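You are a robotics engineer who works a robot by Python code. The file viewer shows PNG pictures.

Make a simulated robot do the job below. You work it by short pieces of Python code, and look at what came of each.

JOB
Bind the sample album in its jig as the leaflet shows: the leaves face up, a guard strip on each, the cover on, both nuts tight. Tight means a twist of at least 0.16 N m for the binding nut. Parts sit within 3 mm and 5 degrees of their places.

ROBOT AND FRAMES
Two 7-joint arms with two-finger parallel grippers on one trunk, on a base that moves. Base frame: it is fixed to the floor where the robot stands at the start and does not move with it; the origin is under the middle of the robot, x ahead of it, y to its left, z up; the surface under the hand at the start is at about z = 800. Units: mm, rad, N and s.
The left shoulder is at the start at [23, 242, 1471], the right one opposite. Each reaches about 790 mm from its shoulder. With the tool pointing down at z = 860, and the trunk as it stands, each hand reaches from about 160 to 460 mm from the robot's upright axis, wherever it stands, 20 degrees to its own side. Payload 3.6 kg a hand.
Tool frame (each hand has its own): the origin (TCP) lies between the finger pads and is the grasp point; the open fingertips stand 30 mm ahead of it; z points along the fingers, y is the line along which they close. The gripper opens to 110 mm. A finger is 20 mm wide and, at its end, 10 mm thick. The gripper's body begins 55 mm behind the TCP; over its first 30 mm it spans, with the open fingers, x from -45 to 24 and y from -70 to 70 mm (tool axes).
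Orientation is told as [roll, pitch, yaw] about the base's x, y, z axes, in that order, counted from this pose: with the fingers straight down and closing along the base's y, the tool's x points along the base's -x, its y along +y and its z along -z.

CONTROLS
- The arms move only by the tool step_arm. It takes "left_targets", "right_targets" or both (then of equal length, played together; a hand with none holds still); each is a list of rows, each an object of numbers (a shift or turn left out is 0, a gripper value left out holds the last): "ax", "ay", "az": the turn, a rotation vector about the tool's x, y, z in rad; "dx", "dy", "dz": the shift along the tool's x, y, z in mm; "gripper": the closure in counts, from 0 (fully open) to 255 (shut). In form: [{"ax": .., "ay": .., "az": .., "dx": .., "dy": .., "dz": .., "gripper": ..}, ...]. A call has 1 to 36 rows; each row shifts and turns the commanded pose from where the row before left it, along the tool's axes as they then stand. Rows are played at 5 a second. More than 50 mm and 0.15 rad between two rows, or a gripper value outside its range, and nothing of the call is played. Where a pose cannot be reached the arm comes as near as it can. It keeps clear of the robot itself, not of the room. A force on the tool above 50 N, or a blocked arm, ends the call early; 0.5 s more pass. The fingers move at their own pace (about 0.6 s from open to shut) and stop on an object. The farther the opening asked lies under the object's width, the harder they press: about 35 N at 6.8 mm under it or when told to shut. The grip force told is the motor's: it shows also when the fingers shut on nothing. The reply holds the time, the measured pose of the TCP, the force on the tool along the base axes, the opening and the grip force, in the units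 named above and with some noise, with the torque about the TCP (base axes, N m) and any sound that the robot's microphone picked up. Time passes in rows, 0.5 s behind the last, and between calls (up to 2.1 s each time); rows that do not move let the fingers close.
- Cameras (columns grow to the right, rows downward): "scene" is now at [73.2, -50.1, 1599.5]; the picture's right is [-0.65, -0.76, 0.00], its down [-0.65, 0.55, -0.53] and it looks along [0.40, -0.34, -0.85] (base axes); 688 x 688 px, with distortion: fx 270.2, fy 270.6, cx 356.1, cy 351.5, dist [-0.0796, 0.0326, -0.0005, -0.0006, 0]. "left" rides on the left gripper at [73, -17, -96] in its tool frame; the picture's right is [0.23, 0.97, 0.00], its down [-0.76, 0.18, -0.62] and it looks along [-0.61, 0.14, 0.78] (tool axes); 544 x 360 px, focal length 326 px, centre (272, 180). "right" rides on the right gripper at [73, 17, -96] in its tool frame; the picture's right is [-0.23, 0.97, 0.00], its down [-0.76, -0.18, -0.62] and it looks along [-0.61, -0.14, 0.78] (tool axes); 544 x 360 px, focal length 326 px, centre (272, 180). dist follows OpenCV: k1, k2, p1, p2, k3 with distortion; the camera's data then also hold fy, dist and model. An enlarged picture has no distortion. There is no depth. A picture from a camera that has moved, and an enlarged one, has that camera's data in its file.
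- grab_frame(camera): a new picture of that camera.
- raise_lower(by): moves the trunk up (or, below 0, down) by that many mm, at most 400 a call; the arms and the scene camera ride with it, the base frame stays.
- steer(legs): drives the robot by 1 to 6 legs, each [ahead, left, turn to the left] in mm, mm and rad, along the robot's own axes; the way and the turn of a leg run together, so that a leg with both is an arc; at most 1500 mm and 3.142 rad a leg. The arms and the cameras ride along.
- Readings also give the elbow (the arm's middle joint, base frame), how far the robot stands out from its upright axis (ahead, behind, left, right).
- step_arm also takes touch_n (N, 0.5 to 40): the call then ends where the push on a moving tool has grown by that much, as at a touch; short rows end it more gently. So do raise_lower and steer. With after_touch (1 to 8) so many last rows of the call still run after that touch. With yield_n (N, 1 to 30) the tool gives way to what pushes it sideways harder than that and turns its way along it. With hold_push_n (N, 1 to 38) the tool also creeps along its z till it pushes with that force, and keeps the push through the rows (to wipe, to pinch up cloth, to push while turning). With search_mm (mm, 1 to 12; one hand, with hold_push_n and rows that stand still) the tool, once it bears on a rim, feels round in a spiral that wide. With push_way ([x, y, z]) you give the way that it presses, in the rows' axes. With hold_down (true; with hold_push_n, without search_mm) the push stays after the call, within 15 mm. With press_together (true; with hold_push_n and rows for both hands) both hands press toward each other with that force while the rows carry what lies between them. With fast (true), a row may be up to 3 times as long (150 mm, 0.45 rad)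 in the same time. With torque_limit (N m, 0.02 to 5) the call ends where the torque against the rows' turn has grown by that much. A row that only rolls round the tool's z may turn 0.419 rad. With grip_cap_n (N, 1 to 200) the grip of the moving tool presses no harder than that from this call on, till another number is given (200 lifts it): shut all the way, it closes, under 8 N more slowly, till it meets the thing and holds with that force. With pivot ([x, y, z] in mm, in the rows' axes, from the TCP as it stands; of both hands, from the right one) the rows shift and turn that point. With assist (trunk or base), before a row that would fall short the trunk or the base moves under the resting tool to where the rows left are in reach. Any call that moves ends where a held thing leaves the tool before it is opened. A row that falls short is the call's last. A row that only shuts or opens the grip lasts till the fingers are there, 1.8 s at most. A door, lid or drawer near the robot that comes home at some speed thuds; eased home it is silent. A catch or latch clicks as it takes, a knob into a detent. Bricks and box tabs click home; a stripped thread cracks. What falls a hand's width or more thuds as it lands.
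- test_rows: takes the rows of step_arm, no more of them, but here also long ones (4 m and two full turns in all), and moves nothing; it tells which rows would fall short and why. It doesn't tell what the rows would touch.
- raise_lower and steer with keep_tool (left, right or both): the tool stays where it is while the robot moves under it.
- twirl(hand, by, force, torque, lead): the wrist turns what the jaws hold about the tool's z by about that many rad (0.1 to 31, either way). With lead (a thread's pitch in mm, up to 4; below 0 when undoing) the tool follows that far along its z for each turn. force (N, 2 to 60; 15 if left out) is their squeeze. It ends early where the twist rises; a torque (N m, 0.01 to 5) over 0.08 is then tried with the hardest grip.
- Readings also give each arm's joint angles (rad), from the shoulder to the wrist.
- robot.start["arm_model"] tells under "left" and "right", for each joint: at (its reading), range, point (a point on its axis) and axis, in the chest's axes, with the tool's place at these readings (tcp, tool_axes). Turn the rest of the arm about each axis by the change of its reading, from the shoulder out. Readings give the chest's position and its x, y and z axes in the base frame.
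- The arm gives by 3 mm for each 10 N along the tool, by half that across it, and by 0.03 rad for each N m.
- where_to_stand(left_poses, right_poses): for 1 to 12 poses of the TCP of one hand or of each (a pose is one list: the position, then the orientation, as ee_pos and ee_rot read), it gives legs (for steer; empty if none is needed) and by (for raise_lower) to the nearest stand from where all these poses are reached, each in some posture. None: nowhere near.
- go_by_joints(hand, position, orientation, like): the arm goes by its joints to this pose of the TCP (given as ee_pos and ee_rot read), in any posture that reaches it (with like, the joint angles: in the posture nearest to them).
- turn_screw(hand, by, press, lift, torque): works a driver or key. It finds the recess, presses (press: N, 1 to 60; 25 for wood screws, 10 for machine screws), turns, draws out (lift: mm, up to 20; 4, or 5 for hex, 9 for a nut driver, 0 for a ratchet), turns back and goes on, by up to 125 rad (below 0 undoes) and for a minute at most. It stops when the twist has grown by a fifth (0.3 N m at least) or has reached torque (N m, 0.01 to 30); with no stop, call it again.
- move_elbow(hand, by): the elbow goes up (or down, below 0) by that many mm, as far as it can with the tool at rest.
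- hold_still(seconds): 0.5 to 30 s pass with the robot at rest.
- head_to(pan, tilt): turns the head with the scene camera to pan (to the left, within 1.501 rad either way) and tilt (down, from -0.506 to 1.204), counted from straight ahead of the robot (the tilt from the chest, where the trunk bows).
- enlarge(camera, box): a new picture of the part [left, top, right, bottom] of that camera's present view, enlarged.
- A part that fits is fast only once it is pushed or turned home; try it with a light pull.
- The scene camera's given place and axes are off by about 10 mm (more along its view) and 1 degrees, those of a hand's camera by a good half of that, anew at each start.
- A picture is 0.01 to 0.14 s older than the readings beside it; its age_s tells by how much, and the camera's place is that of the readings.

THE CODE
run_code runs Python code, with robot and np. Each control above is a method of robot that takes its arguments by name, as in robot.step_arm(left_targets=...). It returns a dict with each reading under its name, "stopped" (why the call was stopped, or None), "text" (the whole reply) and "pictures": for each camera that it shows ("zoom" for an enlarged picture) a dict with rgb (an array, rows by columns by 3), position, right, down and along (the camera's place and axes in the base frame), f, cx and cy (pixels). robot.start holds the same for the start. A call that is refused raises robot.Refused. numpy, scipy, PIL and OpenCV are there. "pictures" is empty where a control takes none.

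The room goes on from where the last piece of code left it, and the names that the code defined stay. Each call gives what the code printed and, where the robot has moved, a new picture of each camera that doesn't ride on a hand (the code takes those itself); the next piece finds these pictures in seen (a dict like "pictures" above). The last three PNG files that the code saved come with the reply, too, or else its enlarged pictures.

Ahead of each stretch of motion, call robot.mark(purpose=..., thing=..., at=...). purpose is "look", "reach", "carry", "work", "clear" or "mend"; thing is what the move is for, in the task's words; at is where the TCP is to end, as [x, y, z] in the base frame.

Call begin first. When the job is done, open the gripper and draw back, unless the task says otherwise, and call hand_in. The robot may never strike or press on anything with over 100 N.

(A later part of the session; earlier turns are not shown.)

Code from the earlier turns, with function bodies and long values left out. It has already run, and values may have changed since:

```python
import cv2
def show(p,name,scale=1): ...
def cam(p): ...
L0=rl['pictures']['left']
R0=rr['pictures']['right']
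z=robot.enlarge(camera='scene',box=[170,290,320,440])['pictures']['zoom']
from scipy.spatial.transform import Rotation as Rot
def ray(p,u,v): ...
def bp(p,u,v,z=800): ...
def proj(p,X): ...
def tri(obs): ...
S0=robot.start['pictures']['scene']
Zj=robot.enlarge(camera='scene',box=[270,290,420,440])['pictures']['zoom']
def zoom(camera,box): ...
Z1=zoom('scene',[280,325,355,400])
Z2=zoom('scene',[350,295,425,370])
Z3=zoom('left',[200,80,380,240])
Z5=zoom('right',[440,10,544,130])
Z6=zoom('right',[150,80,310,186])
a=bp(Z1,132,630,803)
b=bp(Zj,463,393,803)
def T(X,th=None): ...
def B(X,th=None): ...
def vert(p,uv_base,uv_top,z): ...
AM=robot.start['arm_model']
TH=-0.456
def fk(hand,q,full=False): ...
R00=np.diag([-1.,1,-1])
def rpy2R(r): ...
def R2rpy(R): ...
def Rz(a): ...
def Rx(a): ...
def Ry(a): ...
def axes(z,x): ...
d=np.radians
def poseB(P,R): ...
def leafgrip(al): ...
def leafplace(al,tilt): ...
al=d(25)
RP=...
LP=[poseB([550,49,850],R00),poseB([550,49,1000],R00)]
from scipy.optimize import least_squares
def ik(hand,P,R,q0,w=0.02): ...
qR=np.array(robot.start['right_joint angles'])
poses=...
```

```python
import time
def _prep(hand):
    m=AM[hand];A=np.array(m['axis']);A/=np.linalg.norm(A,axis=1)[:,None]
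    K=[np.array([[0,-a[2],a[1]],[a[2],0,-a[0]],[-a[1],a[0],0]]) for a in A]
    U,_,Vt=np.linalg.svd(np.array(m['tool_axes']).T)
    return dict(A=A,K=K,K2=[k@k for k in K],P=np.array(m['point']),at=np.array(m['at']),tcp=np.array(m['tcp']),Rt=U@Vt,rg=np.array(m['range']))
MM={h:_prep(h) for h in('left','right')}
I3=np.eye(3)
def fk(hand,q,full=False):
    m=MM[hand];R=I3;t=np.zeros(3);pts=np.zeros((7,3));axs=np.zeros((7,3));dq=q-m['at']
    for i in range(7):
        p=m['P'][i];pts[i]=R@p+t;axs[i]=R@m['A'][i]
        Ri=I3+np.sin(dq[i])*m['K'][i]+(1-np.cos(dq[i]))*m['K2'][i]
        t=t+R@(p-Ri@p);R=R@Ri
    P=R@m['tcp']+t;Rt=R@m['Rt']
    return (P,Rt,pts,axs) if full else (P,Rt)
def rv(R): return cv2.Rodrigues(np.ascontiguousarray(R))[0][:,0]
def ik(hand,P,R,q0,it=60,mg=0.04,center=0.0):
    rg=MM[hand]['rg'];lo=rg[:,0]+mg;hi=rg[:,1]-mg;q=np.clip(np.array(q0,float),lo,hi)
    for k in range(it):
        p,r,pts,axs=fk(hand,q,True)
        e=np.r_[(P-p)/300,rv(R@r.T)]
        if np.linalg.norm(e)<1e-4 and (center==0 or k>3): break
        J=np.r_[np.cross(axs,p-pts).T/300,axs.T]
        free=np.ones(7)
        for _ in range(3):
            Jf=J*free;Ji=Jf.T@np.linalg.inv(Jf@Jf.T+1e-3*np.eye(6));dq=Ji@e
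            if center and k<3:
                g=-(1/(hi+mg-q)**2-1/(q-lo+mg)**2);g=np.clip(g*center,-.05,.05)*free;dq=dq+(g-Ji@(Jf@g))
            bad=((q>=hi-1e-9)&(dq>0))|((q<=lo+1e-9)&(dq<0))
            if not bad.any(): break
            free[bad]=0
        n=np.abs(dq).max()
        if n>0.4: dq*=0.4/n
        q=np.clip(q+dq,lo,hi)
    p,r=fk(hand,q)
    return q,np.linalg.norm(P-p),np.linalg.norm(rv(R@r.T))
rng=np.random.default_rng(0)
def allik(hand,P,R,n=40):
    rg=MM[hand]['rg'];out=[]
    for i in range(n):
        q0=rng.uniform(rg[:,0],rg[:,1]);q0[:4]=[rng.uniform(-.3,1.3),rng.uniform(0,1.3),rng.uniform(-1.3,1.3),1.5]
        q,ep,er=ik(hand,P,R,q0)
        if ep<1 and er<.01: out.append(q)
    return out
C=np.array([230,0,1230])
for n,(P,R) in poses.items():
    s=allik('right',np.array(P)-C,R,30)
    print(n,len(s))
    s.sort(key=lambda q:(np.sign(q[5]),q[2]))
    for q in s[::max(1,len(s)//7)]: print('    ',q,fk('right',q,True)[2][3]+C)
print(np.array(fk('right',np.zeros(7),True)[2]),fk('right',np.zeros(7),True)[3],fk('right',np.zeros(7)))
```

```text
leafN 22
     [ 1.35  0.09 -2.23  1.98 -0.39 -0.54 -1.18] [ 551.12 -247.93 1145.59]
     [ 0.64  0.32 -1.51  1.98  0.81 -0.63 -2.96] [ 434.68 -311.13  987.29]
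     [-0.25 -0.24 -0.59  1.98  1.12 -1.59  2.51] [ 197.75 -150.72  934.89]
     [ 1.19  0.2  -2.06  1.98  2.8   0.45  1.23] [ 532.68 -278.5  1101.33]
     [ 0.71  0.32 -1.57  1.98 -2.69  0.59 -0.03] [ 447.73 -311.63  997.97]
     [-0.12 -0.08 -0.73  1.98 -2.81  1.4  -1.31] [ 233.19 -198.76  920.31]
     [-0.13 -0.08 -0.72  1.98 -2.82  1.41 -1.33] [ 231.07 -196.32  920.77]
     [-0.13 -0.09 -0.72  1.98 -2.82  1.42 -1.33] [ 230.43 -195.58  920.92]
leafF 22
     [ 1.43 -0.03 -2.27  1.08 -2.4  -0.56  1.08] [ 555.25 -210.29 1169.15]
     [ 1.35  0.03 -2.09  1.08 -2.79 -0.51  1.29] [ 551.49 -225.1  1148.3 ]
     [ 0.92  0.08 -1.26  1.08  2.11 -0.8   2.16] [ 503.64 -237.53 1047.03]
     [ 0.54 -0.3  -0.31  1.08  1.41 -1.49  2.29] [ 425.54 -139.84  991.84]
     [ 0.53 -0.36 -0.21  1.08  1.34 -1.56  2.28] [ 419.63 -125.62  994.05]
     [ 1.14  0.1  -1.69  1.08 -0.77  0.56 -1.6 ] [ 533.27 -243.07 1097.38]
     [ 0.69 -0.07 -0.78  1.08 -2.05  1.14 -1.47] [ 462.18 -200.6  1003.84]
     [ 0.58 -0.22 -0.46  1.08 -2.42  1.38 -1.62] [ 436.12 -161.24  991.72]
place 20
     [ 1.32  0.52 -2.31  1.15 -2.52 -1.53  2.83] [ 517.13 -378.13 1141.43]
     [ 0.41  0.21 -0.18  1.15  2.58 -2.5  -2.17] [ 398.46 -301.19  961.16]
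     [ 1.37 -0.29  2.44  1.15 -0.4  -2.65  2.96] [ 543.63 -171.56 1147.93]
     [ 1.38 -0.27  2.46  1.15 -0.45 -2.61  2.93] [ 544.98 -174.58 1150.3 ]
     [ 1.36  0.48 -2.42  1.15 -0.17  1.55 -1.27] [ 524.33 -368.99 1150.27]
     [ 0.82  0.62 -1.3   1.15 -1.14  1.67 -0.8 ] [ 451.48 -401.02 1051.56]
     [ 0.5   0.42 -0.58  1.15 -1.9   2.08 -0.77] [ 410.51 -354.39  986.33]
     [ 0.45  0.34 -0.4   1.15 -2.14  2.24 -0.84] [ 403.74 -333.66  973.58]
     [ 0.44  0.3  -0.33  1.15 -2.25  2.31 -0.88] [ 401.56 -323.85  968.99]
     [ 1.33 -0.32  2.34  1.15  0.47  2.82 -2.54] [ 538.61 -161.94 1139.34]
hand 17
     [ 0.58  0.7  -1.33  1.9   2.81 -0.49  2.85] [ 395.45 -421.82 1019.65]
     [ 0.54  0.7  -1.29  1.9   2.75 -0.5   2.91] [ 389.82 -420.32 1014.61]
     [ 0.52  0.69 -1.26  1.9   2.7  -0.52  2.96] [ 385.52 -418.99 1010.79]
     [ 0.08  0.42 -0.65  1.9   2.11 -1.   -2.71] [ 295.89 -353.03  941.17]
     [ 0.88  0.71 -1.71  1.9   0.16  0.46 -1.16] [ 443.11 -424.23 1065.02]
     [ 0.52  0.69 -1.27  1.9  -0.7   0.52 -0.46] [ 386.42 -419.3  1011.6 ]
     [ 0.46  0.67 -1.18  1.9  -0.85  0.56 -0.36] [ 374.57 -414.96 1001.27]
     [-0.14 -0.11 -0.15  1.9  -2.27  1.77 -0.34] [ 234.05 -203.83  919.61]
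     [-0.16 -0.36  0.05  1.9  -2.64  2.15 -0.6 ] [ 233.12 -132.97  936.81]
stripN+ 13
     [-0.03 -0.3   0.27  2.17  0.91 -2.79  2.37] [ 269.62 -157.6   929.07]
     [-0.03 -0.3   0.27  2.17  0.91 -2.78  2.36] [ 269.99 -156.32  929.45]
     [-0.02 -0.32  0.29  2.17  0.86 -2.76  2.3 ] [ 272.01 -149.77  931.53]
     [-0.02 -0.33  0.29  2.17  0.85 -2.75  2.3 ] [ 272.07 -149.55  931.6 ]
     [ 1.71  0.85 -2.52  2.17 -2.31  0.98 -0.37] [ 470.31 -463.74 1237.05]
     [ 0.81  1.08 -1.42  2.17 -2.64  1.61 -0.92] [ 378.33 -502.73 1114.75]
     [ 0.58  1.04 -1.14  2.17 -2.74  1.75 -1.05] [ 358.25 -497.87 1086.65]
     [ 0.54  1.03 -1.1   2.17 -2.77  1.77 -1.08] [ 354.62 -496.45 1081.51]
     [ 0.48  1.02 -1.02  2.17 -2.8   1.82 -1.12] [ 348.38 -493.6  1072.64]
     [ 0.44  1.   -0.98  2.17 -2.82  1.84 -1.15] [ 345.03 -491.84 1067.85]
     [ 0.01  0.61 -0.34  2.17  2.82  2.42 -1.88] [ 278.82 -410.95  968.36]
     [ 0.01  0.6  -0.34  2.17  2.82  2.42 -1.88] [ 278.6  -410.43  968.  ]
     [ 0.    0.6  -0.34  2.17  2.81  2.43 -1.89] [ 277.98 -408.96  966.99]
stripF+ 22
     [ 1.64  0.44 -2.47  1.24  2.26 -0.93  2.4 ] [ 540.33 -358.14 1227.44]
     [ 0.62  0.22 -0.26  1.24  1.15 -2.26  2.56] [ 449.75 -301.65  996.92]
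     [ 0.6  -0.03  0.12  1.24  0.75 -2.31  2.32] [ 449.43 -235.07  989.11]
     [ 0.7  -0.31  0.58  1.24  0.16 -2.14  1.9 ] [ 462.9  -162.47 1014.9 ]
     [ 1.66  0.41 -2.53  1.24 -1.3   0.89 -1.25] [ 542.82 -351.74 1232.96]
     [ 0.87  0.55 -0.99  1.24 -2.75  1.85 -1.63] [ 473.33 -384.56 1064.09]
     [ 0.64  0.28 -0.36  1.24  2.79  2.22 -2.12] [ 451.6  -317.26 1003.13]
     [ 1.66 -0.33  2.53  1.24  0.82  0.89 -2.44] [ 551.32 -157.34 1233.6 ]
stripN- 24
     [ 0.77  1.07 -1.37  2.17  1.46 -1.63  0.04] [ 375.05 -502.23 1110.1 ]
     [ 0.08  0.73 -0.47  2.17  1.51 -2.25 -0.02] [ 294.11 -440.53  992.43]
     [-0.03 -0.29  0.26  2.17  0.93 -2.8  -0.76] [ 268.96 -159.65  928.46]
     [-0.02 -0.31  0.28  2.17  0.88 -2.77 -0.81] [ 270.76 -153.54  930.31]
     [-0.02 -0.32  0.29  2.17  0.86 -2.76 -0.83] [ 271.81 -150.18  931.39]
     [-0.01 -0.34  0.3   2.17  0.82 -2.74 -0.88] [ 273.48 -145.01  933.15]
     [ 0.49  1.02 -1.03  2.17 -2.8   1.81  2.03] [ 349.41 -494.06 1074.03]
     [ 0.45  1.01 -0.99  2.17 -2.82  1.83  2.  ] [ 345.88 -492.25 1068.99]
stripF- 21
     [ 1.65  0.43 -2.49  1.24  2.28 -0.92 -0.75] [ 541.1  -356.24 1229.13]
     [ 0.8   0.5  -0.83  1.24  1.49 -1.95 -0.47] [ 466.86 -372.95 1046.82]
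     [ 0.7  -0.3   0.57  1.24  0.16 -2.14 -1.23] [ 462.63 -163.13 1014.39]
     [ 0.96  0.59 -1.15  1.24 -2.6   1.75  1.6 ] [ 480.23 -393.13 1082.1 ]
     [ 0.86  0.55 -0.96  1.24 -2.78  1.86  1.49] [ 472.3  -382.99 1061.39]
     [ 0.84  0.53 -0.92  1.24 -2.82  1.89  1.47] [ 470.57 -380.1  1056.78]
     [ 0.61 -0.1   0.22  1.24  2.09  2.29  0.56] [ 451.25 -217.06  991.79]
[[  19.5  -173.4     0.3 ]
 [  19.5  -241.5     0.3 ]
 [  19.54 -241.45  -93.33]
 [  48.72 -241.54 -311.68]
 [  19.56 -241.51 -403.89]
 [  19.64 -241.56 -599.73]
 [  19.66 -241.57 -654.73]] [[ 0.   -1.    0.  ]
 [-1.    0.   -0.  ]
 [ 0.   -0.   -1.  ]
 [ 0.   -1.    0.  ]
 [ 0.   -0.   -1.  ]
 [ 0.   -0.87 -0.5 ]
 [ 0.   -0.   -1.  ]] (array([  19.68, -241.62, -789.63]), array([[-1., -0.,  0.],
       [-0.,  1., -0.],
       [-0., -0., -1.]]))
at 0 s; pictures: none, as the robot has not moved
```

```python
print('wall',T(bp(L0,690/2,0,0)),T(bp(L0,620/2,82/2,0)),T(bp(L0,557/2,160/2,0)))
print('wall scene',T(bp(S0,262,418,0)),T(bp(S0,271,508,0)))
print('table corner',T(bp(L0,740/2,313/2,800)), 'leg',T(bp(L0,598/2,68/2,0)))
for n,uv in dict(yel=(451,270),blue=(416,308),red=(385,347),green=(355,388)).items(): print(n,T(bp(L0,uv[0]/2,uv[1]/2,918)),T(bp(L0,uv[0]/2,uv[1]/2,925)))
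print(tri([(z,419,91),(z,419,91.0001)]) if 0 else '', T(bp(z,419,91,920)),T(bp(z,423,130,920)),T(bp(z,427,172,920)))
C=np.array([230,-50,1230])
for n,(P,R) in {'place':([550,49,850],R00),'hand':([550,49,950],R00),'tilt':([520,100,1060],Rx(-d(35))@R00),'tiltyaw':([480,100,1060],Ry(-d(25))@Rx(-d(25))@R00)}.items():
    s=allik('left',np.array(P)-C,R,30)
    print(n,len(s),R[:,2])
    s.sort(key=lambda q:(np.sign(q[5]),q[2]))
    for q in s[::max(1,len(s)//8)]: print('    ',q,fk('left',q,True)[2][3]+C)
```

```text
wall [274.78 393.78   0.  ] [446.74 393.37   0.  ] [631.49 398.37   0.  ]
wall scene [730.62 417.24   0.  ] [227.16 411.59   0.  ]
table corner [402.9  386.55 800.  ] leg [454.31 346.09   0.  ]
yel [453.95 148.6  918.  ] [450.02 146.85 925.  ]
blue [489.35 147.15 918.  ] [484.67 145.43 925.  ]
red [527.07 147.94 918.  ] [521.58 146.21 925.  ]
green [569.62 150.19 918.  ] [563.23 148.41 925.  ]
 [739.87 151.75 920.  ] [701.09 151.25 920.  ] [661.28 150.94 920.  ]
place 19 [ 0.  0. -1.]
     [ 1.78  0.15 -2.51  1.96  1.6  -0.76  1.98] [ 558.56  222.57 1271.53]
     [ 0.72  0.5  -1.24  1.96  1.57 -2.1   2.  ] [ 446.15  318.56 1021.67]
     [ 0.55  0.43 -1.03  1.96  1.56 -2.31  2.  ] [415.53 299.85 987.35]
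     [ 0.02 -0.31 -0.25  1.96  0.87 -2.76  1.32] [283.01  89.7  935.94]
     [ 0.02 -0.32 -0.25  1.96  0.86 -2.76  1.31] [282.43  87.57 936.63]
     [ 0.01 -0.34 -0.23  1.96  0.81 -2.73  1.26] [280.97  82.02 938.5 ]
     [ 1.13  0.54 -1.72  1.96 -2.57  1.66 -2.15] [ 503.6   326.96 1106.17]
     [ 0.91  0.54 -1.46  1.96 -2.79  1.9  -2.36] [ 474.34  327.73 1059.35]
     [ 0.88  0.54 -1.42  1.96 -2.82  1.93 -2.39] [ 470.12  326.91 1053.29]
     [ 0.02 -0.31 -0.25  1.96  1.6   2.77  2.05] [283.03  89.7  935.94]
hand 8 [ 0.  0. -1.]
     [ 1.14  0.56 -1.42  2.12  1.92 -2.08  2.21] [ 505.03  334.07 1117.55]
     [ 1.09  0.56 -1.37  2.12  1.93 -2.14  2.23] [ 500.58  332.15 1105.76]
     [ 1.03  0.54 -1.3   2.12  1.95 -2.22  2.26] [ 495.11  329.17 1092.25]
     [ 0.83  0.47 -1.08  2.12  2.07 -2.56  2.41] [ 472.31  311.11 1044.89]
     [ 0.79  0.45 -1.04  2.12  2.11 -2.65  2.46] [ 467.1   305.96 1035.69]
     [ 0.78  0.45 -1.03  2.12  2.12 -2.67  2.47] [ 466.01  304.85 1033.83]
     [ 1.16  0.57 -1.44  2.12 -2.61  2.05 -2.32] [ 506.61  334.63 1121.95]
     [ 1.    0.54 -1.27  2.12 -2.81  2.27 -2.5 ] [ 492.19  327.34 1085.46]
tilt 16 [ 0.   -0.57 -0.82]
     [ 0.99  1.12 -0.98  2.4   2.08 -1.45  1.6 ] [ 391.38  461.43 1156.38]
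     [ 0.66  0.94 -0.57  2.4   2.15 -1.79  1.76] [ 389.46  433.94 1088.6 ]
     [ 0.55  0.82 -0.43  2.4   2.2  -2.    1.86] [ 389.09  410.72 1054.57]
     [ 0.47  0.64 -0.27  2.4   2.34 -2.32  2.04] [ 389.43  370.83 1014.31]
     [ 0.43  0.53 -0.2   2.4   2.46 -2.54  2.2 ] [390.08 344.08 995.07]
     [ 0.93  1.1  -0.91  2.41 -1.91  1.49 -2.38] [ 391.04  458.97 1147.35]
     [ 0.6   0.88 -0.49  2.41 -2.18  1.89 -2.54] [ 389.2   422.73 1070.76]
     [ 0.55  0.82 -0.43  2.41 -2.25  1.99 -2.6 ] [ 389.08  411.12 1055.05]
tiltyaw 0 [ 0.38 -0.42 -0.82]
at 0 s; pictures: none, as the robot has not moved
```

```python
def stripgrip(be): return axes([0,np.sin(be),-np.cos(be)],[0,1,0.01])
def chestpose(st,P,R):
    u0,v0,psi,z0=st;Q=Rz(-psi)
    return Q@(np.array(P,float)-[u0+3,v0,z0]),Q@R
def margin(hand,q):
    rg=MM[hand]['rg'];return np.minimum(q-rg[:,0],rg[:,1]-q).min()
RPs={'leafN':([450,140,915],leafgrip(al),[.8,.4,-1.5,1.9,-1.5,.6,-1]),'leafF':([740,140,915],leafgrip(al),[1,.1,-1.4,1,-1,.6,-1.5]),
 'place':([605,-120,885],leafplace(al,d(13)),[.8,.6,-1.3,1.2,-1.1,1.7,-.8]),
 'hand':([510,10,950],axes([.3,1,0],[1,0,0]),[.5,.7,-1.3,1.9,-.7,.5,-.5]),
 'stripN':([518,-310,845],stripgrip(d(30)),[.8,1,-1.4,2,-2.3,1.4,-.9]),'stripF':([734,-310,845],stripgrip(d(30)),[.9,.5,-1.1,1.2,-2.4,1.5,-1.4])}
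LPs={'place':([550,49,850],R00,[.7,.5,-1.2,1.9,1.6,-2.1,2]),'hand':([550,49,980],R00,[1,.5,-1.4,2,1.9,-2.1,2.2])}
def ev(st,pr=False):
    sc=9
    for hand,PS in(('right',RPs),('left',LPs)):
        for n,(P,R,q0) in PS.items():
            q,ep,er=ik(hand,*chestpose(st,P,R),q0,center=0.01)
            el=Rz(st[2])@fk(hand,q,True)[2][3]+[st[0],st[1],st[3]]
            m=min(margin(hand,q),q[3]-0.45) if ep<1 and er<.01 else -ep/100-er
            if hand=='left': m=min(m,(340-el[1])/100)
            sc=min(sc,m)
            if pr: print(hand,n,q,round(ep,1),el,round(m,2))
    return sc
res=[]
for u0 in(160,190):
  for psi in(0,10,20,26):
    for v0 in(-160,-110,-60,-10):
      for z0 in(1150,1220,1290):
        st=(u0,v0,d(psi),z0);res.append((ev(st),u0,v0,psi,z0))
res.sort(reverse=True)
for r_ in res[:14]: print(r_)
ev((res[0][1],res[0][2],d(res[0][3]),res[0][4]),True)
```

```text
(np.float64(0.26884298162644793), 160, -10, 10, 1150)
(np.float64(0.16819368501440657), 190, -10, 10, 1220)
(np.float64(0.1329364949389787), 160, -10, 26, 1290)
(np.float64(0.12696834987839223), 190, -10, 10, 1150)
(np.float64(0.11473306706148856), 190, -10, 20, 1290)
(np.float64(0.114433770219033), 160, -10, 20, 1220)
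(np.float64(0.09934126340989906), 190, -10, 0, 1150)
(np.float64(0.09703018138357278), 160, -60, 26, 1290)
(np.float64(0.09219831085697727), 190, -60, 10, 1150)
(np.float64(0.08566319298345099), 160, -10, 20, 1290)
(np.float64(0.08257906321574016), 160, -10, 20, 1150)
(np.float64(0.07665795624662719), 160, -60, 20, 1220)
(np.float64(0.07180453939736875), 190, -60, 20, 1290)
(np.float64(0.048852031978651844), 160, -60, 20, 1150)
right leafN [ 0.86  0.47 -1.39  2.11 -2.59  0.72  0.04] 0.0 [ 461.68 -319.6   964.06] 0.27
right leafF [ 1.23  0.15 -1.4   0.76 -1.01  0.93 -1.61] 0.0 [ 516.57 -211.27 1051.23] 0.31
right place [ 0.88  0.83 -1.2   1.28 -1.05  1.64 -0.63] 0.0 [ 440.32 -420.29 1011.62] 0.83
right hand [ 0.48  0.89 -1.11  2.24 -0.48 -0.09 -0.24] 0.0 [ 369.33 -448.84  964.69] 0.27
right stripN [ 0.69  1.58 -1.19  2.04 -1.53  0.99 -1.44] 0.0 [ 298.84 -547.79 1138.69] 0.47
right stripF [ 0.97  0.89 -0.94  1.02 -1.95  1.68 -1.95] 0.0 [ 444.99 -435.41 1042.52] 0.57
left place [ 1.    0.13 -1.22  1.59  1.81 -2.27  1.93] 0.0 [398.73 292.22 988.65] 0.48
left hand [ 1.41  0.17 -1.33  1.66  2.25 -2.26  2.09] 0.0 [ 437.7   309.86 1108.45] 0.3
at 0 s; pictures: none, as the robot has not moved
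```

```python
STATE={}
def upd(r):
    for k,v in r.items():
        if k not in('pictures','text'): STATE[k]=v
    return r
upd(robot.start)
def drive_leg(u,v,psi):
    x,y,h=STATE['robot x, y, heading'];D=B([u,v,0])-[x,y,0];th=TH+psi-h
    D=Rz(-h-th/2)@D
    if abs(th)>1e-6: D=D/(np.sin(th/2)/(th/2))
    return [float(D[0]),float(D[1]),float(th)]
leg=drive_leg(180,-30,d(12));print(leg)
robot.mark(purpose='reach',thing='leaves and jig',at=[float(x) for x in B([630,-373,1107])])
r=upd(robot.steer(legs=[leg]));print(r['text'])
r=upd(robot.head_to(pan=-0.3,tilt=0.95));print(r['text'])
```

```text
[158.9116569540156, -87.71849810160812, -0.24556048976068046]
t: 2.7
left_ee_pos: [474.2, -233.0, 1150.4]
left_ee_rot: [0.0, 0.002, -0.246]
left_ft_force: [-0.3, 0.0, 0.3]
left_torque: [-0.01, 0.02, -0.02]
left_finger_gap: 110.0
left_finger_force: 0.1
left_joint angles: [0.836, 0.031, -1.176, 1.658, 1.751, -2.438, 2.278]
left_elbow: [458.9, 45.6, 1267.1]
right_ee_pos: [402.2, -613.4, 1106.7]
right_ee_rot: [-0.001, 0.002, -0.245]
right_ft_force: [0.4, -0.2, -0.6]
right_torque: [-0.03, 0.0, 0.01]
right_finger_gap: 109.9
right_finger_force: 0.1
right_joint angles: [0.23, 0.284, 0.354, 1.754, 2.065, 2.847, 1.541]
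right_elbow: [178.5, -463.6, 1190.0]
trunk travel left (down, up): [-584.0, 179.0]
robot x, y, heading: [148.3, -109.3, -0.246]
stands out: [415.0, 314.0, 305.0, 499.0]
chest position: [153.3, -109.2, 1469.7]
chest axes: [[0.9699, -0.2432, -0.0098], [0.2432, 0.97, 0.0004], [0.0094, -0.0027, 1.0]]
head pan, tilt: [-0.705, 1.014]
t: 4.0
left_ee_pos: [473.7, -232.5, 1150.6]
left_ee_rot: [0.0, 0.0, -0.244]
left_ft_force: [-1.1, -0.2, 0.6]
left_torque: [-0.04, 0.0, 0.0]
left_finger_gap: 110.0
left_finger_force: 0.1
left_joint angles: [0.836, 0.031, -1.176, 1.658, 1.751, -2.438, 2.278]
left_elbow: [458.9, 45.6, 1267.1]
right_ee_pos: [401.8, -612.9, 1107.0]
right_ee_rot: [-0.001, 0.0, -0.245]
right_ft_force: [0.4, -0.6, 0.5]
right_torque: [-0.02, -0.04, -0.01]
right_finger_gap: 109.9
right_finger_force: 0.1
right_joint angles: [0.23, 0.284, 0.354, 1.754, 2.065, 2.847, 1.541]
right_elbow: [178.5, -463.6, 1190.0]
trunk travel left (down, up): [-584.0, 179.0]
robot x, y, heading: [148.1, -109.2, -0.246]
stands out: [414.0, 314.0, 305.0, 499.0]
chest position: [152.4, -109.0, 1470.3]
chest axes: [[0.97, -0.2431, -0.0093], [0.2431, 0.97, 0.0001], [0.009, -0.0024, 1.0]]
head pan, tilt: [-0.3, 0.951]
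at 4 s; pictures: scene
```

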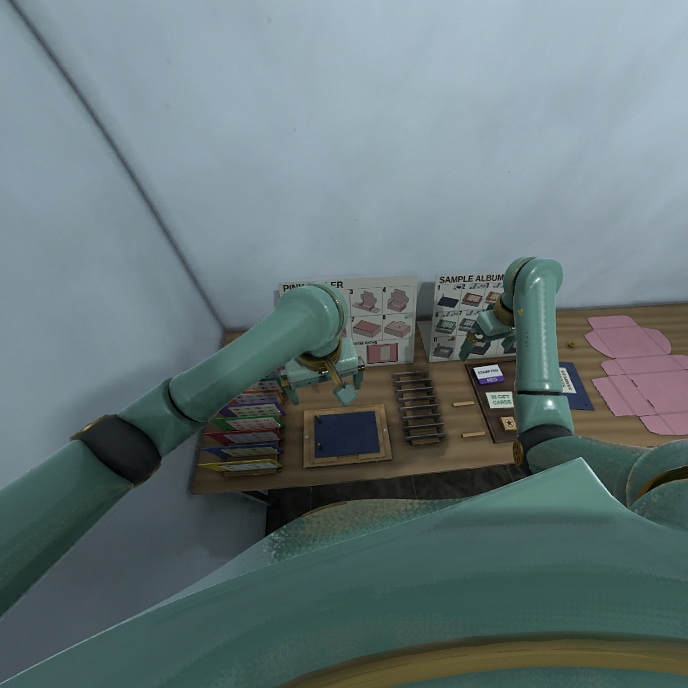

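```python
S1=seen['scene']
Za=zoom('scene',[425,270,520,365])
Zb=zoom('scene',[185,375,295,485])
Zc2=zoom('scene',[440,355,560,475])
```

```text
at 4 s; pictures: 030_zoom.png, 031_zoom.png, 032_zoom.png
```

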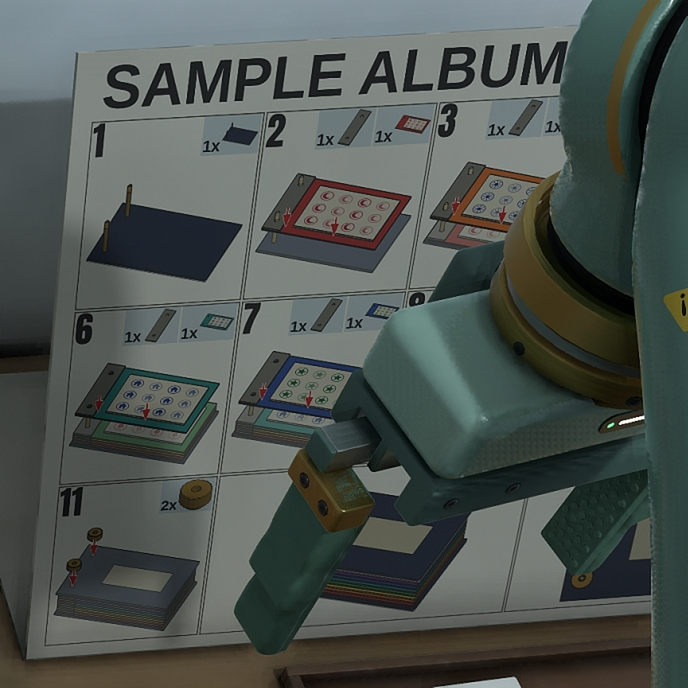

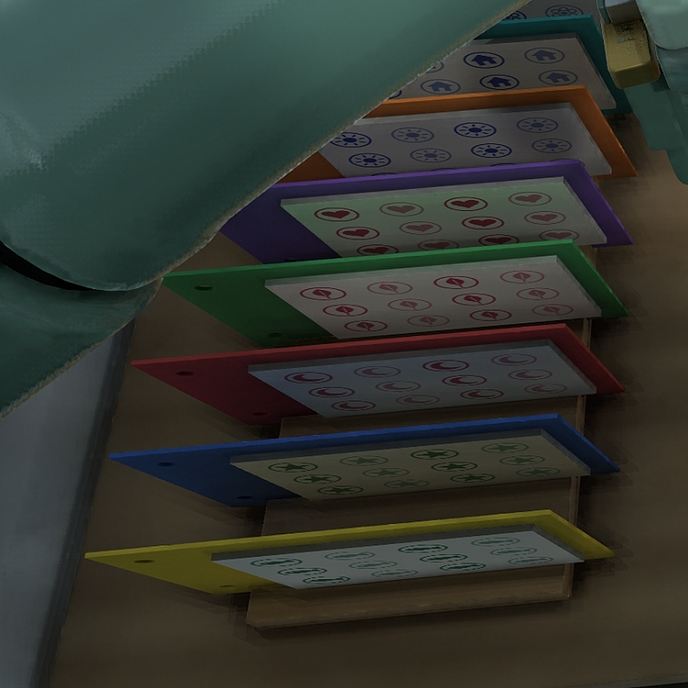

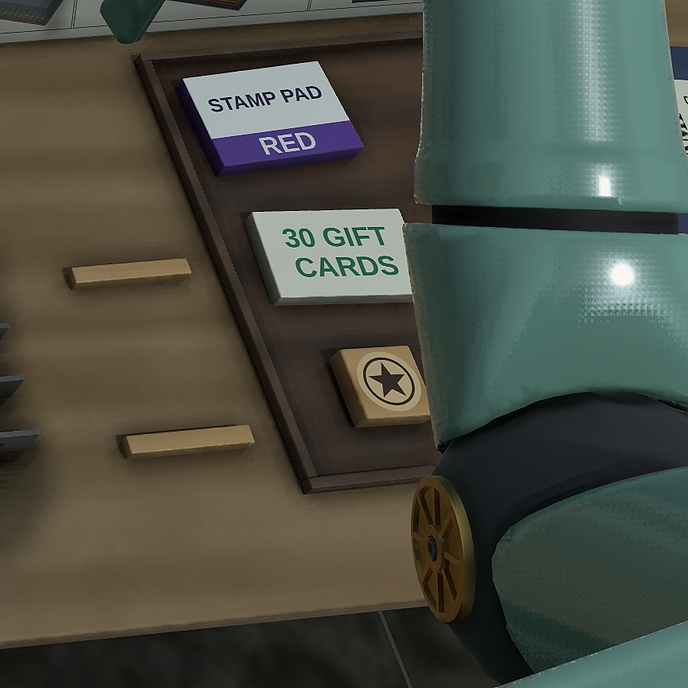

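```python
L1=robot.grab_frame(camera='left')['pictures']['left'];R1=robot.grab_frame(camera='right')['pictures']['right']
Zd=zoom('scene',[298,385,398,485])
show(L1,'l.png',2);show(R1,'r.png',2);show(Zd,'z.png')
```

```text
at 4 s; pictures: l.png, r.png, z.png
```

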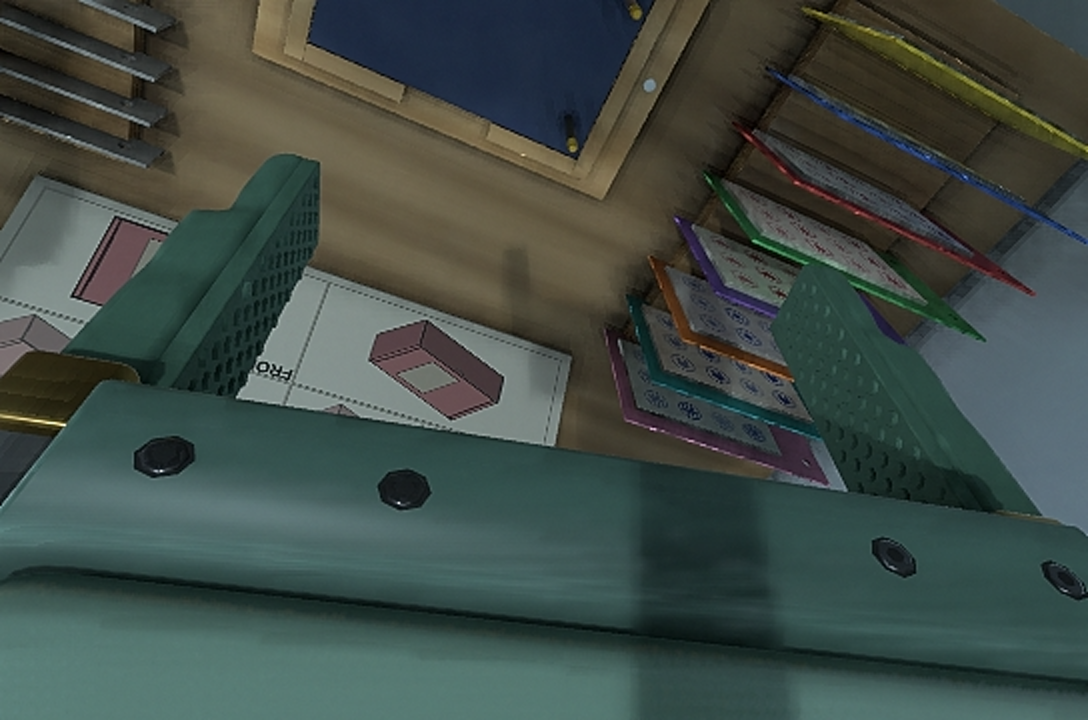

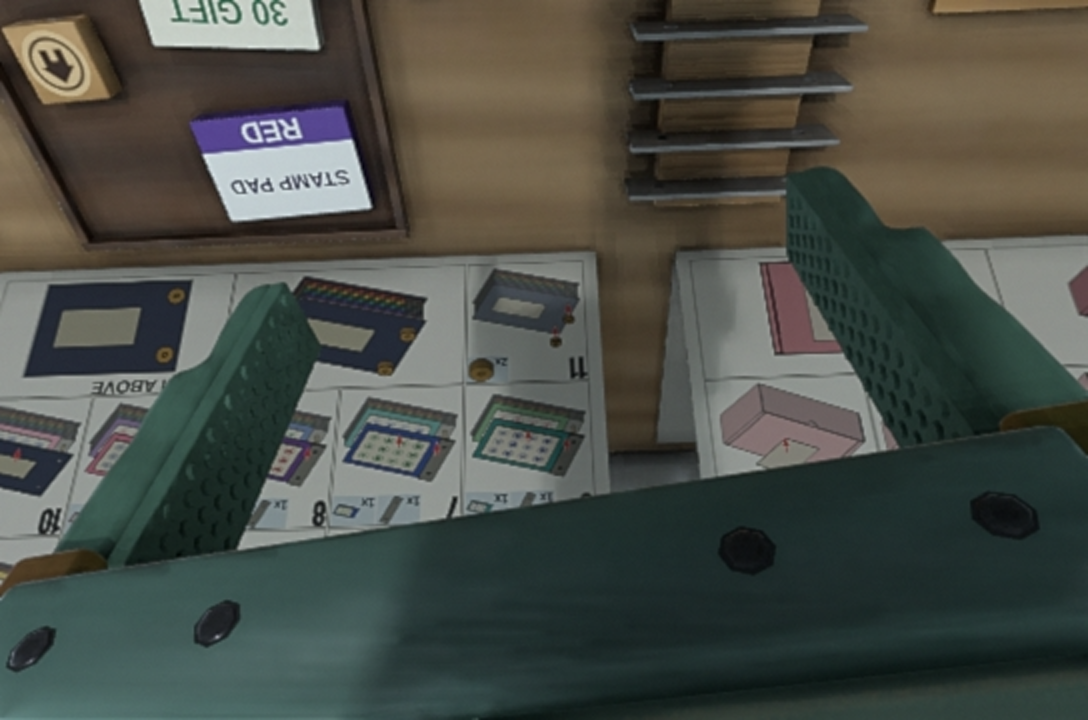

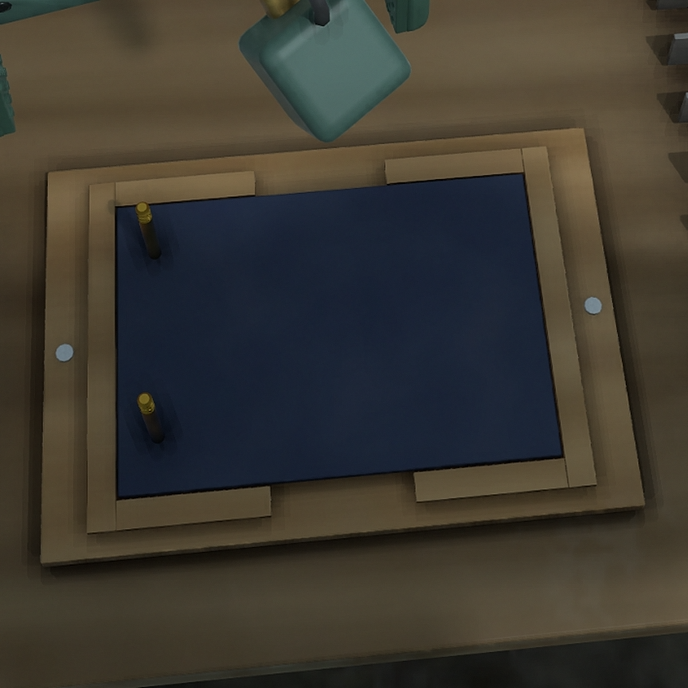

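```python
CAL={c:np.zeros(6) for c in('scene','left','right')}
def cc(p,c,cal=None):
    e=(cal or CAL)[c];A=np.stack([p['right'],p['down'],p['along']],1).astype(float)
    U,_,Vt=np.linalg.svd(A);A=U@Vt
    A2=A@cv2.Rodrigues(e[3:]/1000.)[0]
    q={k:v for k,v in p.items()};q['position']=np.array(p['position'])+A@e[:3];q['right'],q['down'],q['along']=A2.T
    return q
OBS=[]
def ob(p,c,s=1,sig=1.0,**pts):
    pp=cam(p)
    for n,(u,v) in pts.items(): OBS.append((pp,c,n,(u+.5)/s-.5,(v+.5)/s-.5,sig))
PT={}
def ba(pr=True):
    global CAL
    names=sorted({o[2] for o in OBS});names=[n for n in names if sum(o[2]==n for o in OBS)>1]
    O=[o for o in OBS if o[2] in names]
    X0=[tri([(cc(o[0],o[1]),o[3],o[4]) for o in O if o[2]==n])[0] for n in names]
    groups={}
    for o in O: groups.setdefault(id(o[0]),[]).append(o)
    G=[(g[0][0],g[0][1],[names.index(o[2]) for o in g],np.array([[o[3],o[4]] for o in g]),np.array([np.hypot(o[5],o[0]['f']*0.0012) for o in g])) for g in groups.values()]
    sg=np.r_[[5,5,10,10,10,10],[3.5,3.5,5,6,6,6],[3.5,3.5,5,6,6,6]]
    def f(x):
        cal={'scene':x[:6],'left':x[6:12],'right':x[12:18]};X=x[18:].reshape(-1,3)
        out=[((proj(cc(p,c,cal),X[ix])-uv)/s[:,None]).ravel() for p,c,ix,uv,s in G]
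        return np.r_[np.concatenate(out),x[:18]/sg,EXTRA(dict(zip(names,X)),cal)]
    s=least_squares(f,np.r_[CAL['scene'],CAL['left'],CAL['right'],np.ravel(X0)],loss='soft_l1',f_scale=2)
    x=s.x;CAL={'scene':x[:6],'left':x[6:12],'right':x[12:18]}
    for n,X in zip(names,x[18:].reshape(-1,3)): PT[n]=X
    cov=np.linalg.inv(s.jac.T@s.jac);sd=np.sqrt(np.diag(cov))
    if pr:
        for i,c in enumerate(CAL): print(c,CAL[c],sd[6*i:6*i+6])
        for i,n in enumerate(names): print(n,T(PT[n]),sd[18+3*i:21+3*i])
        for o in O:
            e=proj(cc(o[0],o[1]),PT[o[2]])[0]-[o[3],o[4]];mm=np.linalg.norm(e)/o[0]['f']*np.linalg.norm(PT[o[2]]-o[0]['position'])
            if mm>1.5: print('  res',o[1],o[2],e,round(mm,1))
def EXTRA(P,cal):
    return [(P['sL'][2]-P['sR'][2])/.2,(P['pN'][2]-P['pF'][2])/.2,(P['cBL'][2]-P['cFL'][2])/.3,(P['cBL'][2]-P['cBR'][2])/.3,(np.linalg.norm(P['pN']-P['pF'])-80)/.3]
ob(Zj,'scene',sR=(421,293),sL=(110,360),cBR=(405,202),cFR=(463,391))
ob(Z1,'scene',sL=(126,403),pN=(230,401),pF=(195,204),cBL=(74,214),cFL=(131,626))
ob(Z2,'scene',sR=(108,542),cBR=(73,359),s7L=(126,117),s7R=(409,65),s6L=(146,173),s6R=(434,119),s5L=(167,232),s5R=(459,176),s4L=(188,292),s4R=(484,234))
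ob(Z5,'right',pN=(464,174),sL=(404,236))
ob(Z6,'right',s7L=(349,308),s7R=(58,263),s6L=(361,252),s6R=(58,201),s5L=(375,189),s5R=(59,134),s4L=(391,120),s4R=(60,60))
ob(R0,'right',s=2,sig=.7,sR=(647,101),sL=(994,177),cBR=(598,226))
ob(L0,'left',s=2,sig=.7,sL=(330,222),cFL=(398,140),l0=(451,270),l1=(416,308),l2=(385,347),l3=(355,388))
ob(Zd,'scene',sL=(64.5,352.5),sR=(593,305.5),pN=(145,399),pF=(143,208),cBL=(48,172),cBR=(584,128),cFL=(41,563),cFR=(644,506))
ob(L1,'left',s=2,sig=.7,sL=(649,86),pN=(636,14),pF=(573,147),cBL=(601,198),cBR=(251,52),l2=(796,184),l3=(751,237),l4=(716,293),l5=(684,339),l6=(651,379),l7=(625,421))
ob(R1,'right',s=2,sig=.7,s4L=(867,28),s4R=(634,32),s5L=(851,89),s5R=(632,93),s6L=(837,142),s6R=(630,146),s7R=(628,196))
ob(Zb,'scene',sig=2,l0=(549,511),l1=(557,415),l2=(564,325),l3=(571,241),l4=(577,161),l5=(584,87),l6=(591,16))
ob(z,'scene',sig=2,l7=(419,91),l6=(423,130),l5=(427,172),sL=(570,358))
ba()
```

```text
scene [ -2.44   1.4   13.94  -5.74   0.52 -17.56] [3.72 3.65 3.15 3.75 3.96 2.21]
left [-0.49  1.52 -4.78 -1.66  2.61  4.41] [2.37 2.41 3.45 4.84 4.46 2.92]
right [ 3.95 -2.81 -1.02 -1.17  0.9   4.72] [2.41 2.64 3.42 4.69 4.17 2.36]
cBL [625.79  94.05 803.12] [2.62 2.1  4.32]
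cBR [ 630.74 -155.04  803.12] [2.4  2.17 4.32]
cFL [456.18  91.72 803.11] [2.35 2.   4.33]
cFR [ 460.37 -157.37  802.98] [2.69 3.03 7.95]
l0 [454.74 148.59 918.37] [3.62 2.11 6.44]
l1 [493.95 149.18 913.61] [3.71 2.1  6.15]
l2 [529.96 149.53 919.8 ] [2.8  2.1  4.58]
l3 [566.7  148.3  922.28] [2.98 2.11 4.6 ]
l4 [604.67 149.88 923.08] [4.46 2.31 7.07]
l5 [639.45 148.89 927.09] [3.97 2.12 5.8 ]
l6 [679.99 150.31 922.18] [4.63 2.14 6.3 ]
l7 [715.78 150.66 926.38] [6.5  2.3  7.37]
pF [582.4   45.27 860.63] [2.19 2.01 3.82]
pN [502.52  43.97 860.65] [2.18 1.91 3.82]
s4L [ 631.2  -200.09  830.36] [2.73 1.87 4.18]
s4R [ 631.66 -319.72  832.71] [2.72 1.84 4.55]
s5L [ 661.65 -199.89  829.85] [2.86 1.9  4.26]
s5R [ 661.6  -319.18  832.77] [2.85 1.87 4.6 ]
s6L [ 691.4  -199.58  829.97] [2.99 1.93 4.34]
s6R [ 690.63 -318.54  833.6 ] [3.02 1.95 4.72]
s7L [ 720.4  -198.99  830.05] [4.12 2.54 6.06]
s7R [ 721.29 -317.97  832.35] [3.2  2.03 4.82]
sL [542.08  84.42 803.24] [2.33 2.01 3.95]
sR [ 545.95 -147.96  803.24] [2.29 2.02 3.95]
  res left l2 [0.28 1.82] 2.4
  res left cBR [ 0.32 -1.01] 1.6
  res left l2 [-0.73 -1.07] 1.5
  res left l3 [0.56 1.17] 1.5
at 4 s; pictures: none, as the robot has not moved
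```

```python
from scipy.spatial.transform import Slerp
from scipy.interpolate import CubicSpline, PchipInterpolator
QT=Rz(TH)
def pose(hand,r=None):
    r=r or STATE
    return T(r[hand+'_ee_pos']),QT.T@rpy2R(r[hand+'_ee_rot'])
def chest():
    A=np.array(STATE['chest axes']).T;U,_,Vt=np.linalg.svd(A)
    return T(STATE['chest position']),QT.T@U@Vt
def slerp(Ra,Rb,t): return cv2.Rodrigues(rv(Rb@Ra.T)*t)[0]@Ra
def dense(start,wps,blend=0,vm=40,wm=0.13):
    """poly-line through wps [(P,R[,speed factor])], corners rounded; gives dense poses with time in rows"""
    Ps=[np.array(start[0],float)];Rs=[start[1]];ts=[0.]
    for w in wps:
        P,R=np.array(w[0],float),w[1];k=w[2] if len(w)>2 else 1
        P0,R0_=Ps[-1],Rs[-1]
        dt=max(np.linalg.norm(P-P0)/vm,np.linalg.norm(rv(R@R0_.T))/wm,1e-3)/k
        n=max(1,int(np.ceil(dt*8)));t0=ts[-1]
        for i in range(1,n+1):
            Ps.append(P0+(P-P0)*i/n);Rs.append(slerp(R0_,R,i/n));ts.append(t0+dt*i/n)
    return np.array(ts),np.array(Ps),Rs
def sample(start,wps,n=None,sm=1.0,**kw):
    """poses for each row; a moving mean of sm rows rounds corners and eases the ends"""
    ts,Ps,Rs=dense(start,wps,**kw);Tt=ts[-1]
    n=n or max(1,int(np.ceil(Tt+sm)))
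    smm=min(sm,n*0.5);sc=Tt/(n-smm)
    S=Slerp(ts,Rot.from_matrix(Rs));out=[]
    for i in range(1,n+1):
        tt=np.clip((i-np.linspace(0,smm,7))*sc,0,Tt)
        out.append((np.array([np.interp(tt,ts,Ps[:,k]).mean() for k in range(3)]),S(tt).mean().as_matrix()))
    return out
def torows(start,ps,grip=None):
    P0,R0_=start;rows=[]
    for i,(P,R) in enumerate(ps):
        dl=R0_.T@(P-P0);a=rv(R0_.T@R)
        row=dict(dx=float(dl[0]),dy=float(dl[1]),dz=float(dl[2]),ax=float(a[0]),ay=float(a[1]),az=float(a[2]))
        if grip and i in grip: row['gripper']=float(grip[i])
        if grip and i-len(ps) in grip: row['gripper']=float(grip[i-len(ps)])
        rows.append(row);P0,R0_=P,R
    return rows
def G(mm): return float(np.clip(255*(1-mm/110),0,255))
def simq(hand,ps,q=None,ch=None,center=0.0):
    q=np.array(STATE[hand+'_joint angles']) if q is None else np.array(q,float);C,Rc=ch or chest();out=[]
    for P,R in ps:
        q,ep,er=ik(hand,Rc.T@(P-C),Rc.T@R,q,center=center);pts=fk(hand,q,True)[2]
        out.append((q,ep,er,Rc@pts[3]+C,Rc@pts[5]+C))
    return out
def mark(purpose,thing,P): robot.mark(purpose=purpose,thing=thing,at=[round(float(x),1) for x in B(P)])
def st(hand):
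    P,R=pose(hand);print(hand,'P',P,'z',R[:,2],'x',R[:,0],'gap',STATE[hand+'_finger_gap'],'gf',STATE[hand+'_finger_force'],'F',T(STATE[hand+'_ft_force']),'q',np.array(STATE[hand+'_joint angles']),'elbow',T(STATE[hand+'_elbow']))
st('left');st('right');print(chest())
C,Rc=chest()
for W,RW in [([590,190,1310],Ry(-d(40))@R00),([600,170,1320],Ry(-d(45))@R00),([560,170,1320],Rx(-d(10))@Ry(-d(55))@R00)]:
    ps=sample(pose('left'),[(W,RW)])
    o=simq('left',ps,center=0.0)
    print(len(ps),RW[:,2],o[-1],max(x[3][1] for x in o))
    s=allik('left',Rc.T@(np.array(W)-C),Rc.T@RW,30);s=[q for q in s if q[5]<0];s.sort(key=lambda q:q[2])
    for q in s[::max(1,len(s)//5)]: print('    ',q,Rc@fk('left',q,True)[2][3]+C)
    print(robot.test_rows(left_targets=torows(pose('left'),ps)))
```

```text
left P [ 527.68   -0.14 1150.6 ] z [ 0.  0. -1.] x [-0.98 -0.21  0.  ] gap 110.0 gf 0.1 F [-0.9  -0.66  0.6 ] q [ 0.84  0.03 -1.18  1.66  1.75 -2.44  2.28] elbow [ 391.93  243.02 1267.1 ]
right P [ 630.64 -373.34 1107.  ] z [ 0. -0. -1.] x [-0.98 -0.21 -0.  ] gap 109.9 gf 0.1 F [ 0.62 -0.36  0.5 ] q [0.23 0.28 0.35 1.75 2.06 2.85 1.54] elbow [ 364.41 -337.63 1190.  ]
(array([ 184.83,  -30.75, 1470.3 ]), array([[ 0.98, -0.21,  0.01],
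       [ 0.21,  0.98,  0.  ],
       [-0.01,  0.  ,  1.  ]]))
8 [ 0.64  0.   -0.77] (array([ 0.8 ,  0.5 , -0.74,  2.24,  1.38, -2.28,  1.64]), np.float64(0.0045210119860290745), np.float64(1.1350910023692912e-05), array([ 337.05,  385.88, 1287.36]), array([ 467.92,  189.99, 1455.6 ])) 385.8834237243209
     [ 0.99  0.65 -0.97  2.24  1.38 -2.07  1.7 ] [ 341.8   422.82 1338.6 ]
     [ 0.87  0.56 -0.82  2.24  1.38 -2.2   1.66] [ 338.84  400.96 1305.15]
     [ 0.66  0.33 -0.55  2.24  1.36 -2.48  1.56] [ 331.88  335.58 1245.57]
     [ 0.44 -0.24 -0.18  2.24  0.96 -2.66  1.  ] [ 319.21  163.15 1208.68]
     [ 0.43 -0.34 -0.13  2.24  0.83 -2.61  0.85] [ 317.69  135.23 1214.27]
     [ 0.42 -0.36 -0.12  2.24  0.8  -2.6   0.82] [ 317.41  129.6  1215.79]
{'stopped': None, 'text': 'every row is in reach', 'every row is in reach': '', 'pictures': {}}
8 [ 0.71  0.   -0.71] (array([ 0.84,  0.47, -0.81,  2.24,  1.25, -2.22,  1.64]), np.float64(0.004091156282547836), np.float64(1.0896183100764187e-05), array([ 347.78,  377.58, 1290.68]), array([ 465.69,  169.99, 1454.41])) 377.5809678136418
     [ 2.15  0.52 -2.26  2.24  1.13 -1.14  2.14] [ 366.14  395.29 1606.49]
     [ 0.54  0.07 -0.44  2.24  1.08 -2.49  1.3 ] [ 328.48  257.12 1214.85]
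     [ 0.43 -0.22 -0.27  2.24  0.81 -2.47  0.94] [ 316.55  167.41 1206.29]
     [ 0.43 -0.24 -0.25  2.24  0.78 -2.46  0.9 ] [ 315.65  160.04 1207.03]
     [ 0.4  -0.36 -0.19  2.24  0.65 -2.41  0.74] [ 311.68  126.61 1213.15]
     [ 0.4  -0.36 -0.19  2.24  0.65 -2.41  0.73] [ 311.55  125.53 1213.42]
{'stopped': None, 'text': 'every row is in reach', 'every row is in reach': '', 'pictures': {}}
9 [ 0.82 -0.1  -0.56] (array([ 0.7 ,  0.64, -0.82,  2.46,  0.97, -1.91,  1.68]), np.float64(0.0033091843560821357), np.float64(1.2451059337478102e-05), array([ 296.59,  413.66, 1280.17]), array([ 404.39,  188.92, 1427.39])) 413.66438013615937
     [ 0.69  0.64 -0.81  2.46  0.97 -1.91  1.68] [ 296.24  412.57 1278.74]
     [ 0.46  0.38 -0.55  2.46  0.94 -2.07  1.42] [ 279.23  340.29 1214.71]
     [ 0.42  0.31 -0.5   2.46  0.93 -2.09  1.36] [ 275.71  320.43 1203.88]
     [ 0.29  0.02 -0.33  2.46  0.84 -2.17  1.07] [ 263.81  231.53 1177.93]
     [ 0.28  0.   -0.32  2.46  0.83 -2.18  1.04] [ 263.08  224.39 1177.22]
     [ 0.24 -0.14 -0.25  2.46  0.76 -2.18  0.88] [ 259.27  179.28 1177.07]
{'stopped': None, 'text': 'every row is in reach', 'every row is in reach': '', 'pictures': {}}
at 4 s; pictures: scene
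```

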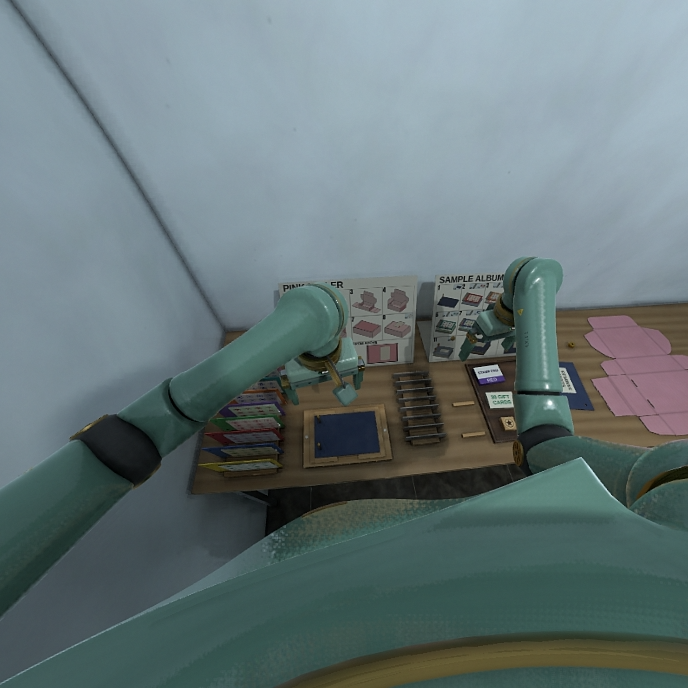

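```python
W=np.array([680,60,1170.]);RW=Ry(-d(50))@R00
al=d(20)
S1c=cc(S1,'scene');R1c=cc(R1,'right');L1c=cc(L1,'left')
print('leaflet bottom',T(bp(R1c,596/2,253/2,797)),T(bp(L1c,572/2,356/2,797)))
print('leaflet top',T(tri([(cc(S0,'scene'),374,215),(S1c,418,277)])[0]),T(tri([(cc(S0,'scene'),246,232),(S1c,279,284)])[0]))
C,Rc=chest()
Pg=np.array([530,-110,1210.]);Rg=leafgrip(al)
s=allik('right',Rc.T@(Pg-C),Rc.T@Rg,60);s=[q for q in s if q[5]>0];s.sort(key=lambda q:q[2])
for q in s[::max(1,len(s)//10)]: print('    ',q,Rc@fk('right',q,True)[2][3]+C)
q1=ik('right',Rc.T@(Pg-C),Rc.T@Rg,[.7,.9,-1.2,2,-1,.7,-.8])[0];print(q1)
q0=np.array(STATE['right_joint angles'])
for t in np.linspace(0,1,11):
    p,r_,pts,_=fk('right',q0+(q1-q0)*t,True);print(round(t,1),Rc@p+C,Rc@r_[:,2],Rc@pts[3]+C,Rc@pts[5]+C)
```

```text
leaflet bottom [ 779.53 -333.01  797.  ] [769.95 143.06 797.  ]
leaflet top [ 909.09 -272.85 1069.62] [ 892.    137.98 1081.27]
     [ 0.57  1.23 -1.14  2.14 -0.93  0.49 -1.58] [ 391.1  -525.17 1367.06]
     [ 0.56  1.23 -1.12  2.14 -0.94  0.5  -1.58] [ 390.47 -525.15 1366.18]
     [ 0.49  1.21 -1.04  2.14 -1.    0.52 -1.54] [ 385.88 -524.82 1359.67]
     [ 0.43  1.2  -0.98  2.14 -1.05  0.54 -1.51] [ 381.96 -524.33 1354.07]
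     [ 0.24  1.14 -0.74  2.14 -1.23  0.65 -1.42] [ 365.79 -520.27 1330.74]
     [ 0.19  1.11 -0.67  2.14 -1.28  0.68 -1.4 ] [ 360.39 -518.14 1322.84]
     [ 0.01  0.96 -0.41  2.14 -1.51  0.89 -1.35] [ 333.62 -501.04 1282.86]
     [-0.07  0.82 -0.25  2.14 -1.68  1.08 -1.35] [ 312.34 -477.7  1249.8 ]
     [-0.11  0.59 -0.08  2.14 -1.91  1.38 -1.42] [ 287.53 -432.18 1208.83]
     [-0.11  0.58 -0.07  2.14 -1.92  1.39 -1.43] [ 286.52 -429.65 1207.09]
     [-0.11  0.34  0.08  2.14 -2.17  1.72 -1.56] [ 270.1  -368.95 1175.97]
     [-0.11  0.34  0.09  2.14 -2.18  1.73 -1.57] [ 269.83 -367.3  1175.37]
     [-0.07  0.09  0.23  2.14 -2.49  2.11 -1.79] [ 264.82 -296.56 1159.04]
     [-0.07  0.08  0.24  2.14 -2.51  2.12 -1.8 ] [ 264.87 -294.25 1158.8 ]
     [-0.06  0.06  0.26  2.14 -2.55  2.17 -1.84] [ 265.14 -285.76 1158.07]
[ 0.47  1.21 -1.02  2.14 -1.02  0.53 -1.53]
0.0 [ 629.98 -373.14 1105.96] [-0.  0. -1.] [ 364.28 -338.66 1186.93] [ 630.28 -373.18 1295.87]
0.1 [ 649.65 -456.03 1162.62] [ 0.07 -0.56 -0.83] [ 374.68 -360.44 1198.03] [ 637.2  -349.97 1319.65]
0.2 [ 662.44 -501.2  1265.33] [ 0.13 -0.92 -0.37] [ 383.48 -381.67 1210.79] [ 638.65 -326.52 1335.94]
0.3 [ 661.08 -488.88 1382.96] [ 0.14 -0.97  0.2 ] [ 390.55 -402.3  1225.06] [ 635.43 -304.65 1344.7 ]
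0.4 [ 642.93 -421.12 1478.98] [ 0.08 -0.71  0.7 ] [ 395.8  -422.31 1240.72] [ 628.3  -285.95 1346.39]
0.5 [ 611.72 -319.18 1525.69] [-0.03 -0.25  0.97] [ 399.14 -441.63 1257.65] [ 617.92 -271.77 1341.9 ]
0.6 [ 576.05 -213.63 1513.54] [-0.15  0.26  0.95] [ 400.48 -460.2  1275.74] [ 604.81 -263.1  1332.46]
0.7 [ 545.73 -132.01 1452.36] [-0.23  0.68  0.7 ] [ 399.74 -477.92 1294.9 ] [ 589.32 -260.5  1319.49]
0.8 [ 527.81  -89.55 1365.11] [-0.23  0.92  0.32] [ 396.86 -494.67 1315.02] [ 571.66 -264.12 1304.57]
0.9 [ 523.96  -86.19 1277.73] [-0.15  0.99 -0.06] [ 391.78 -510.31 1335.98] [ 551.9  -273.68 1289.23]
1.0 [ 530. -110. 1210.] [ 0.    0.94 -0.34] [ 384.48 -524.67 1357.66] [ 530.01 -288.47 1274.92]
at 4 s; pictures: none, as the robot has not moved
```

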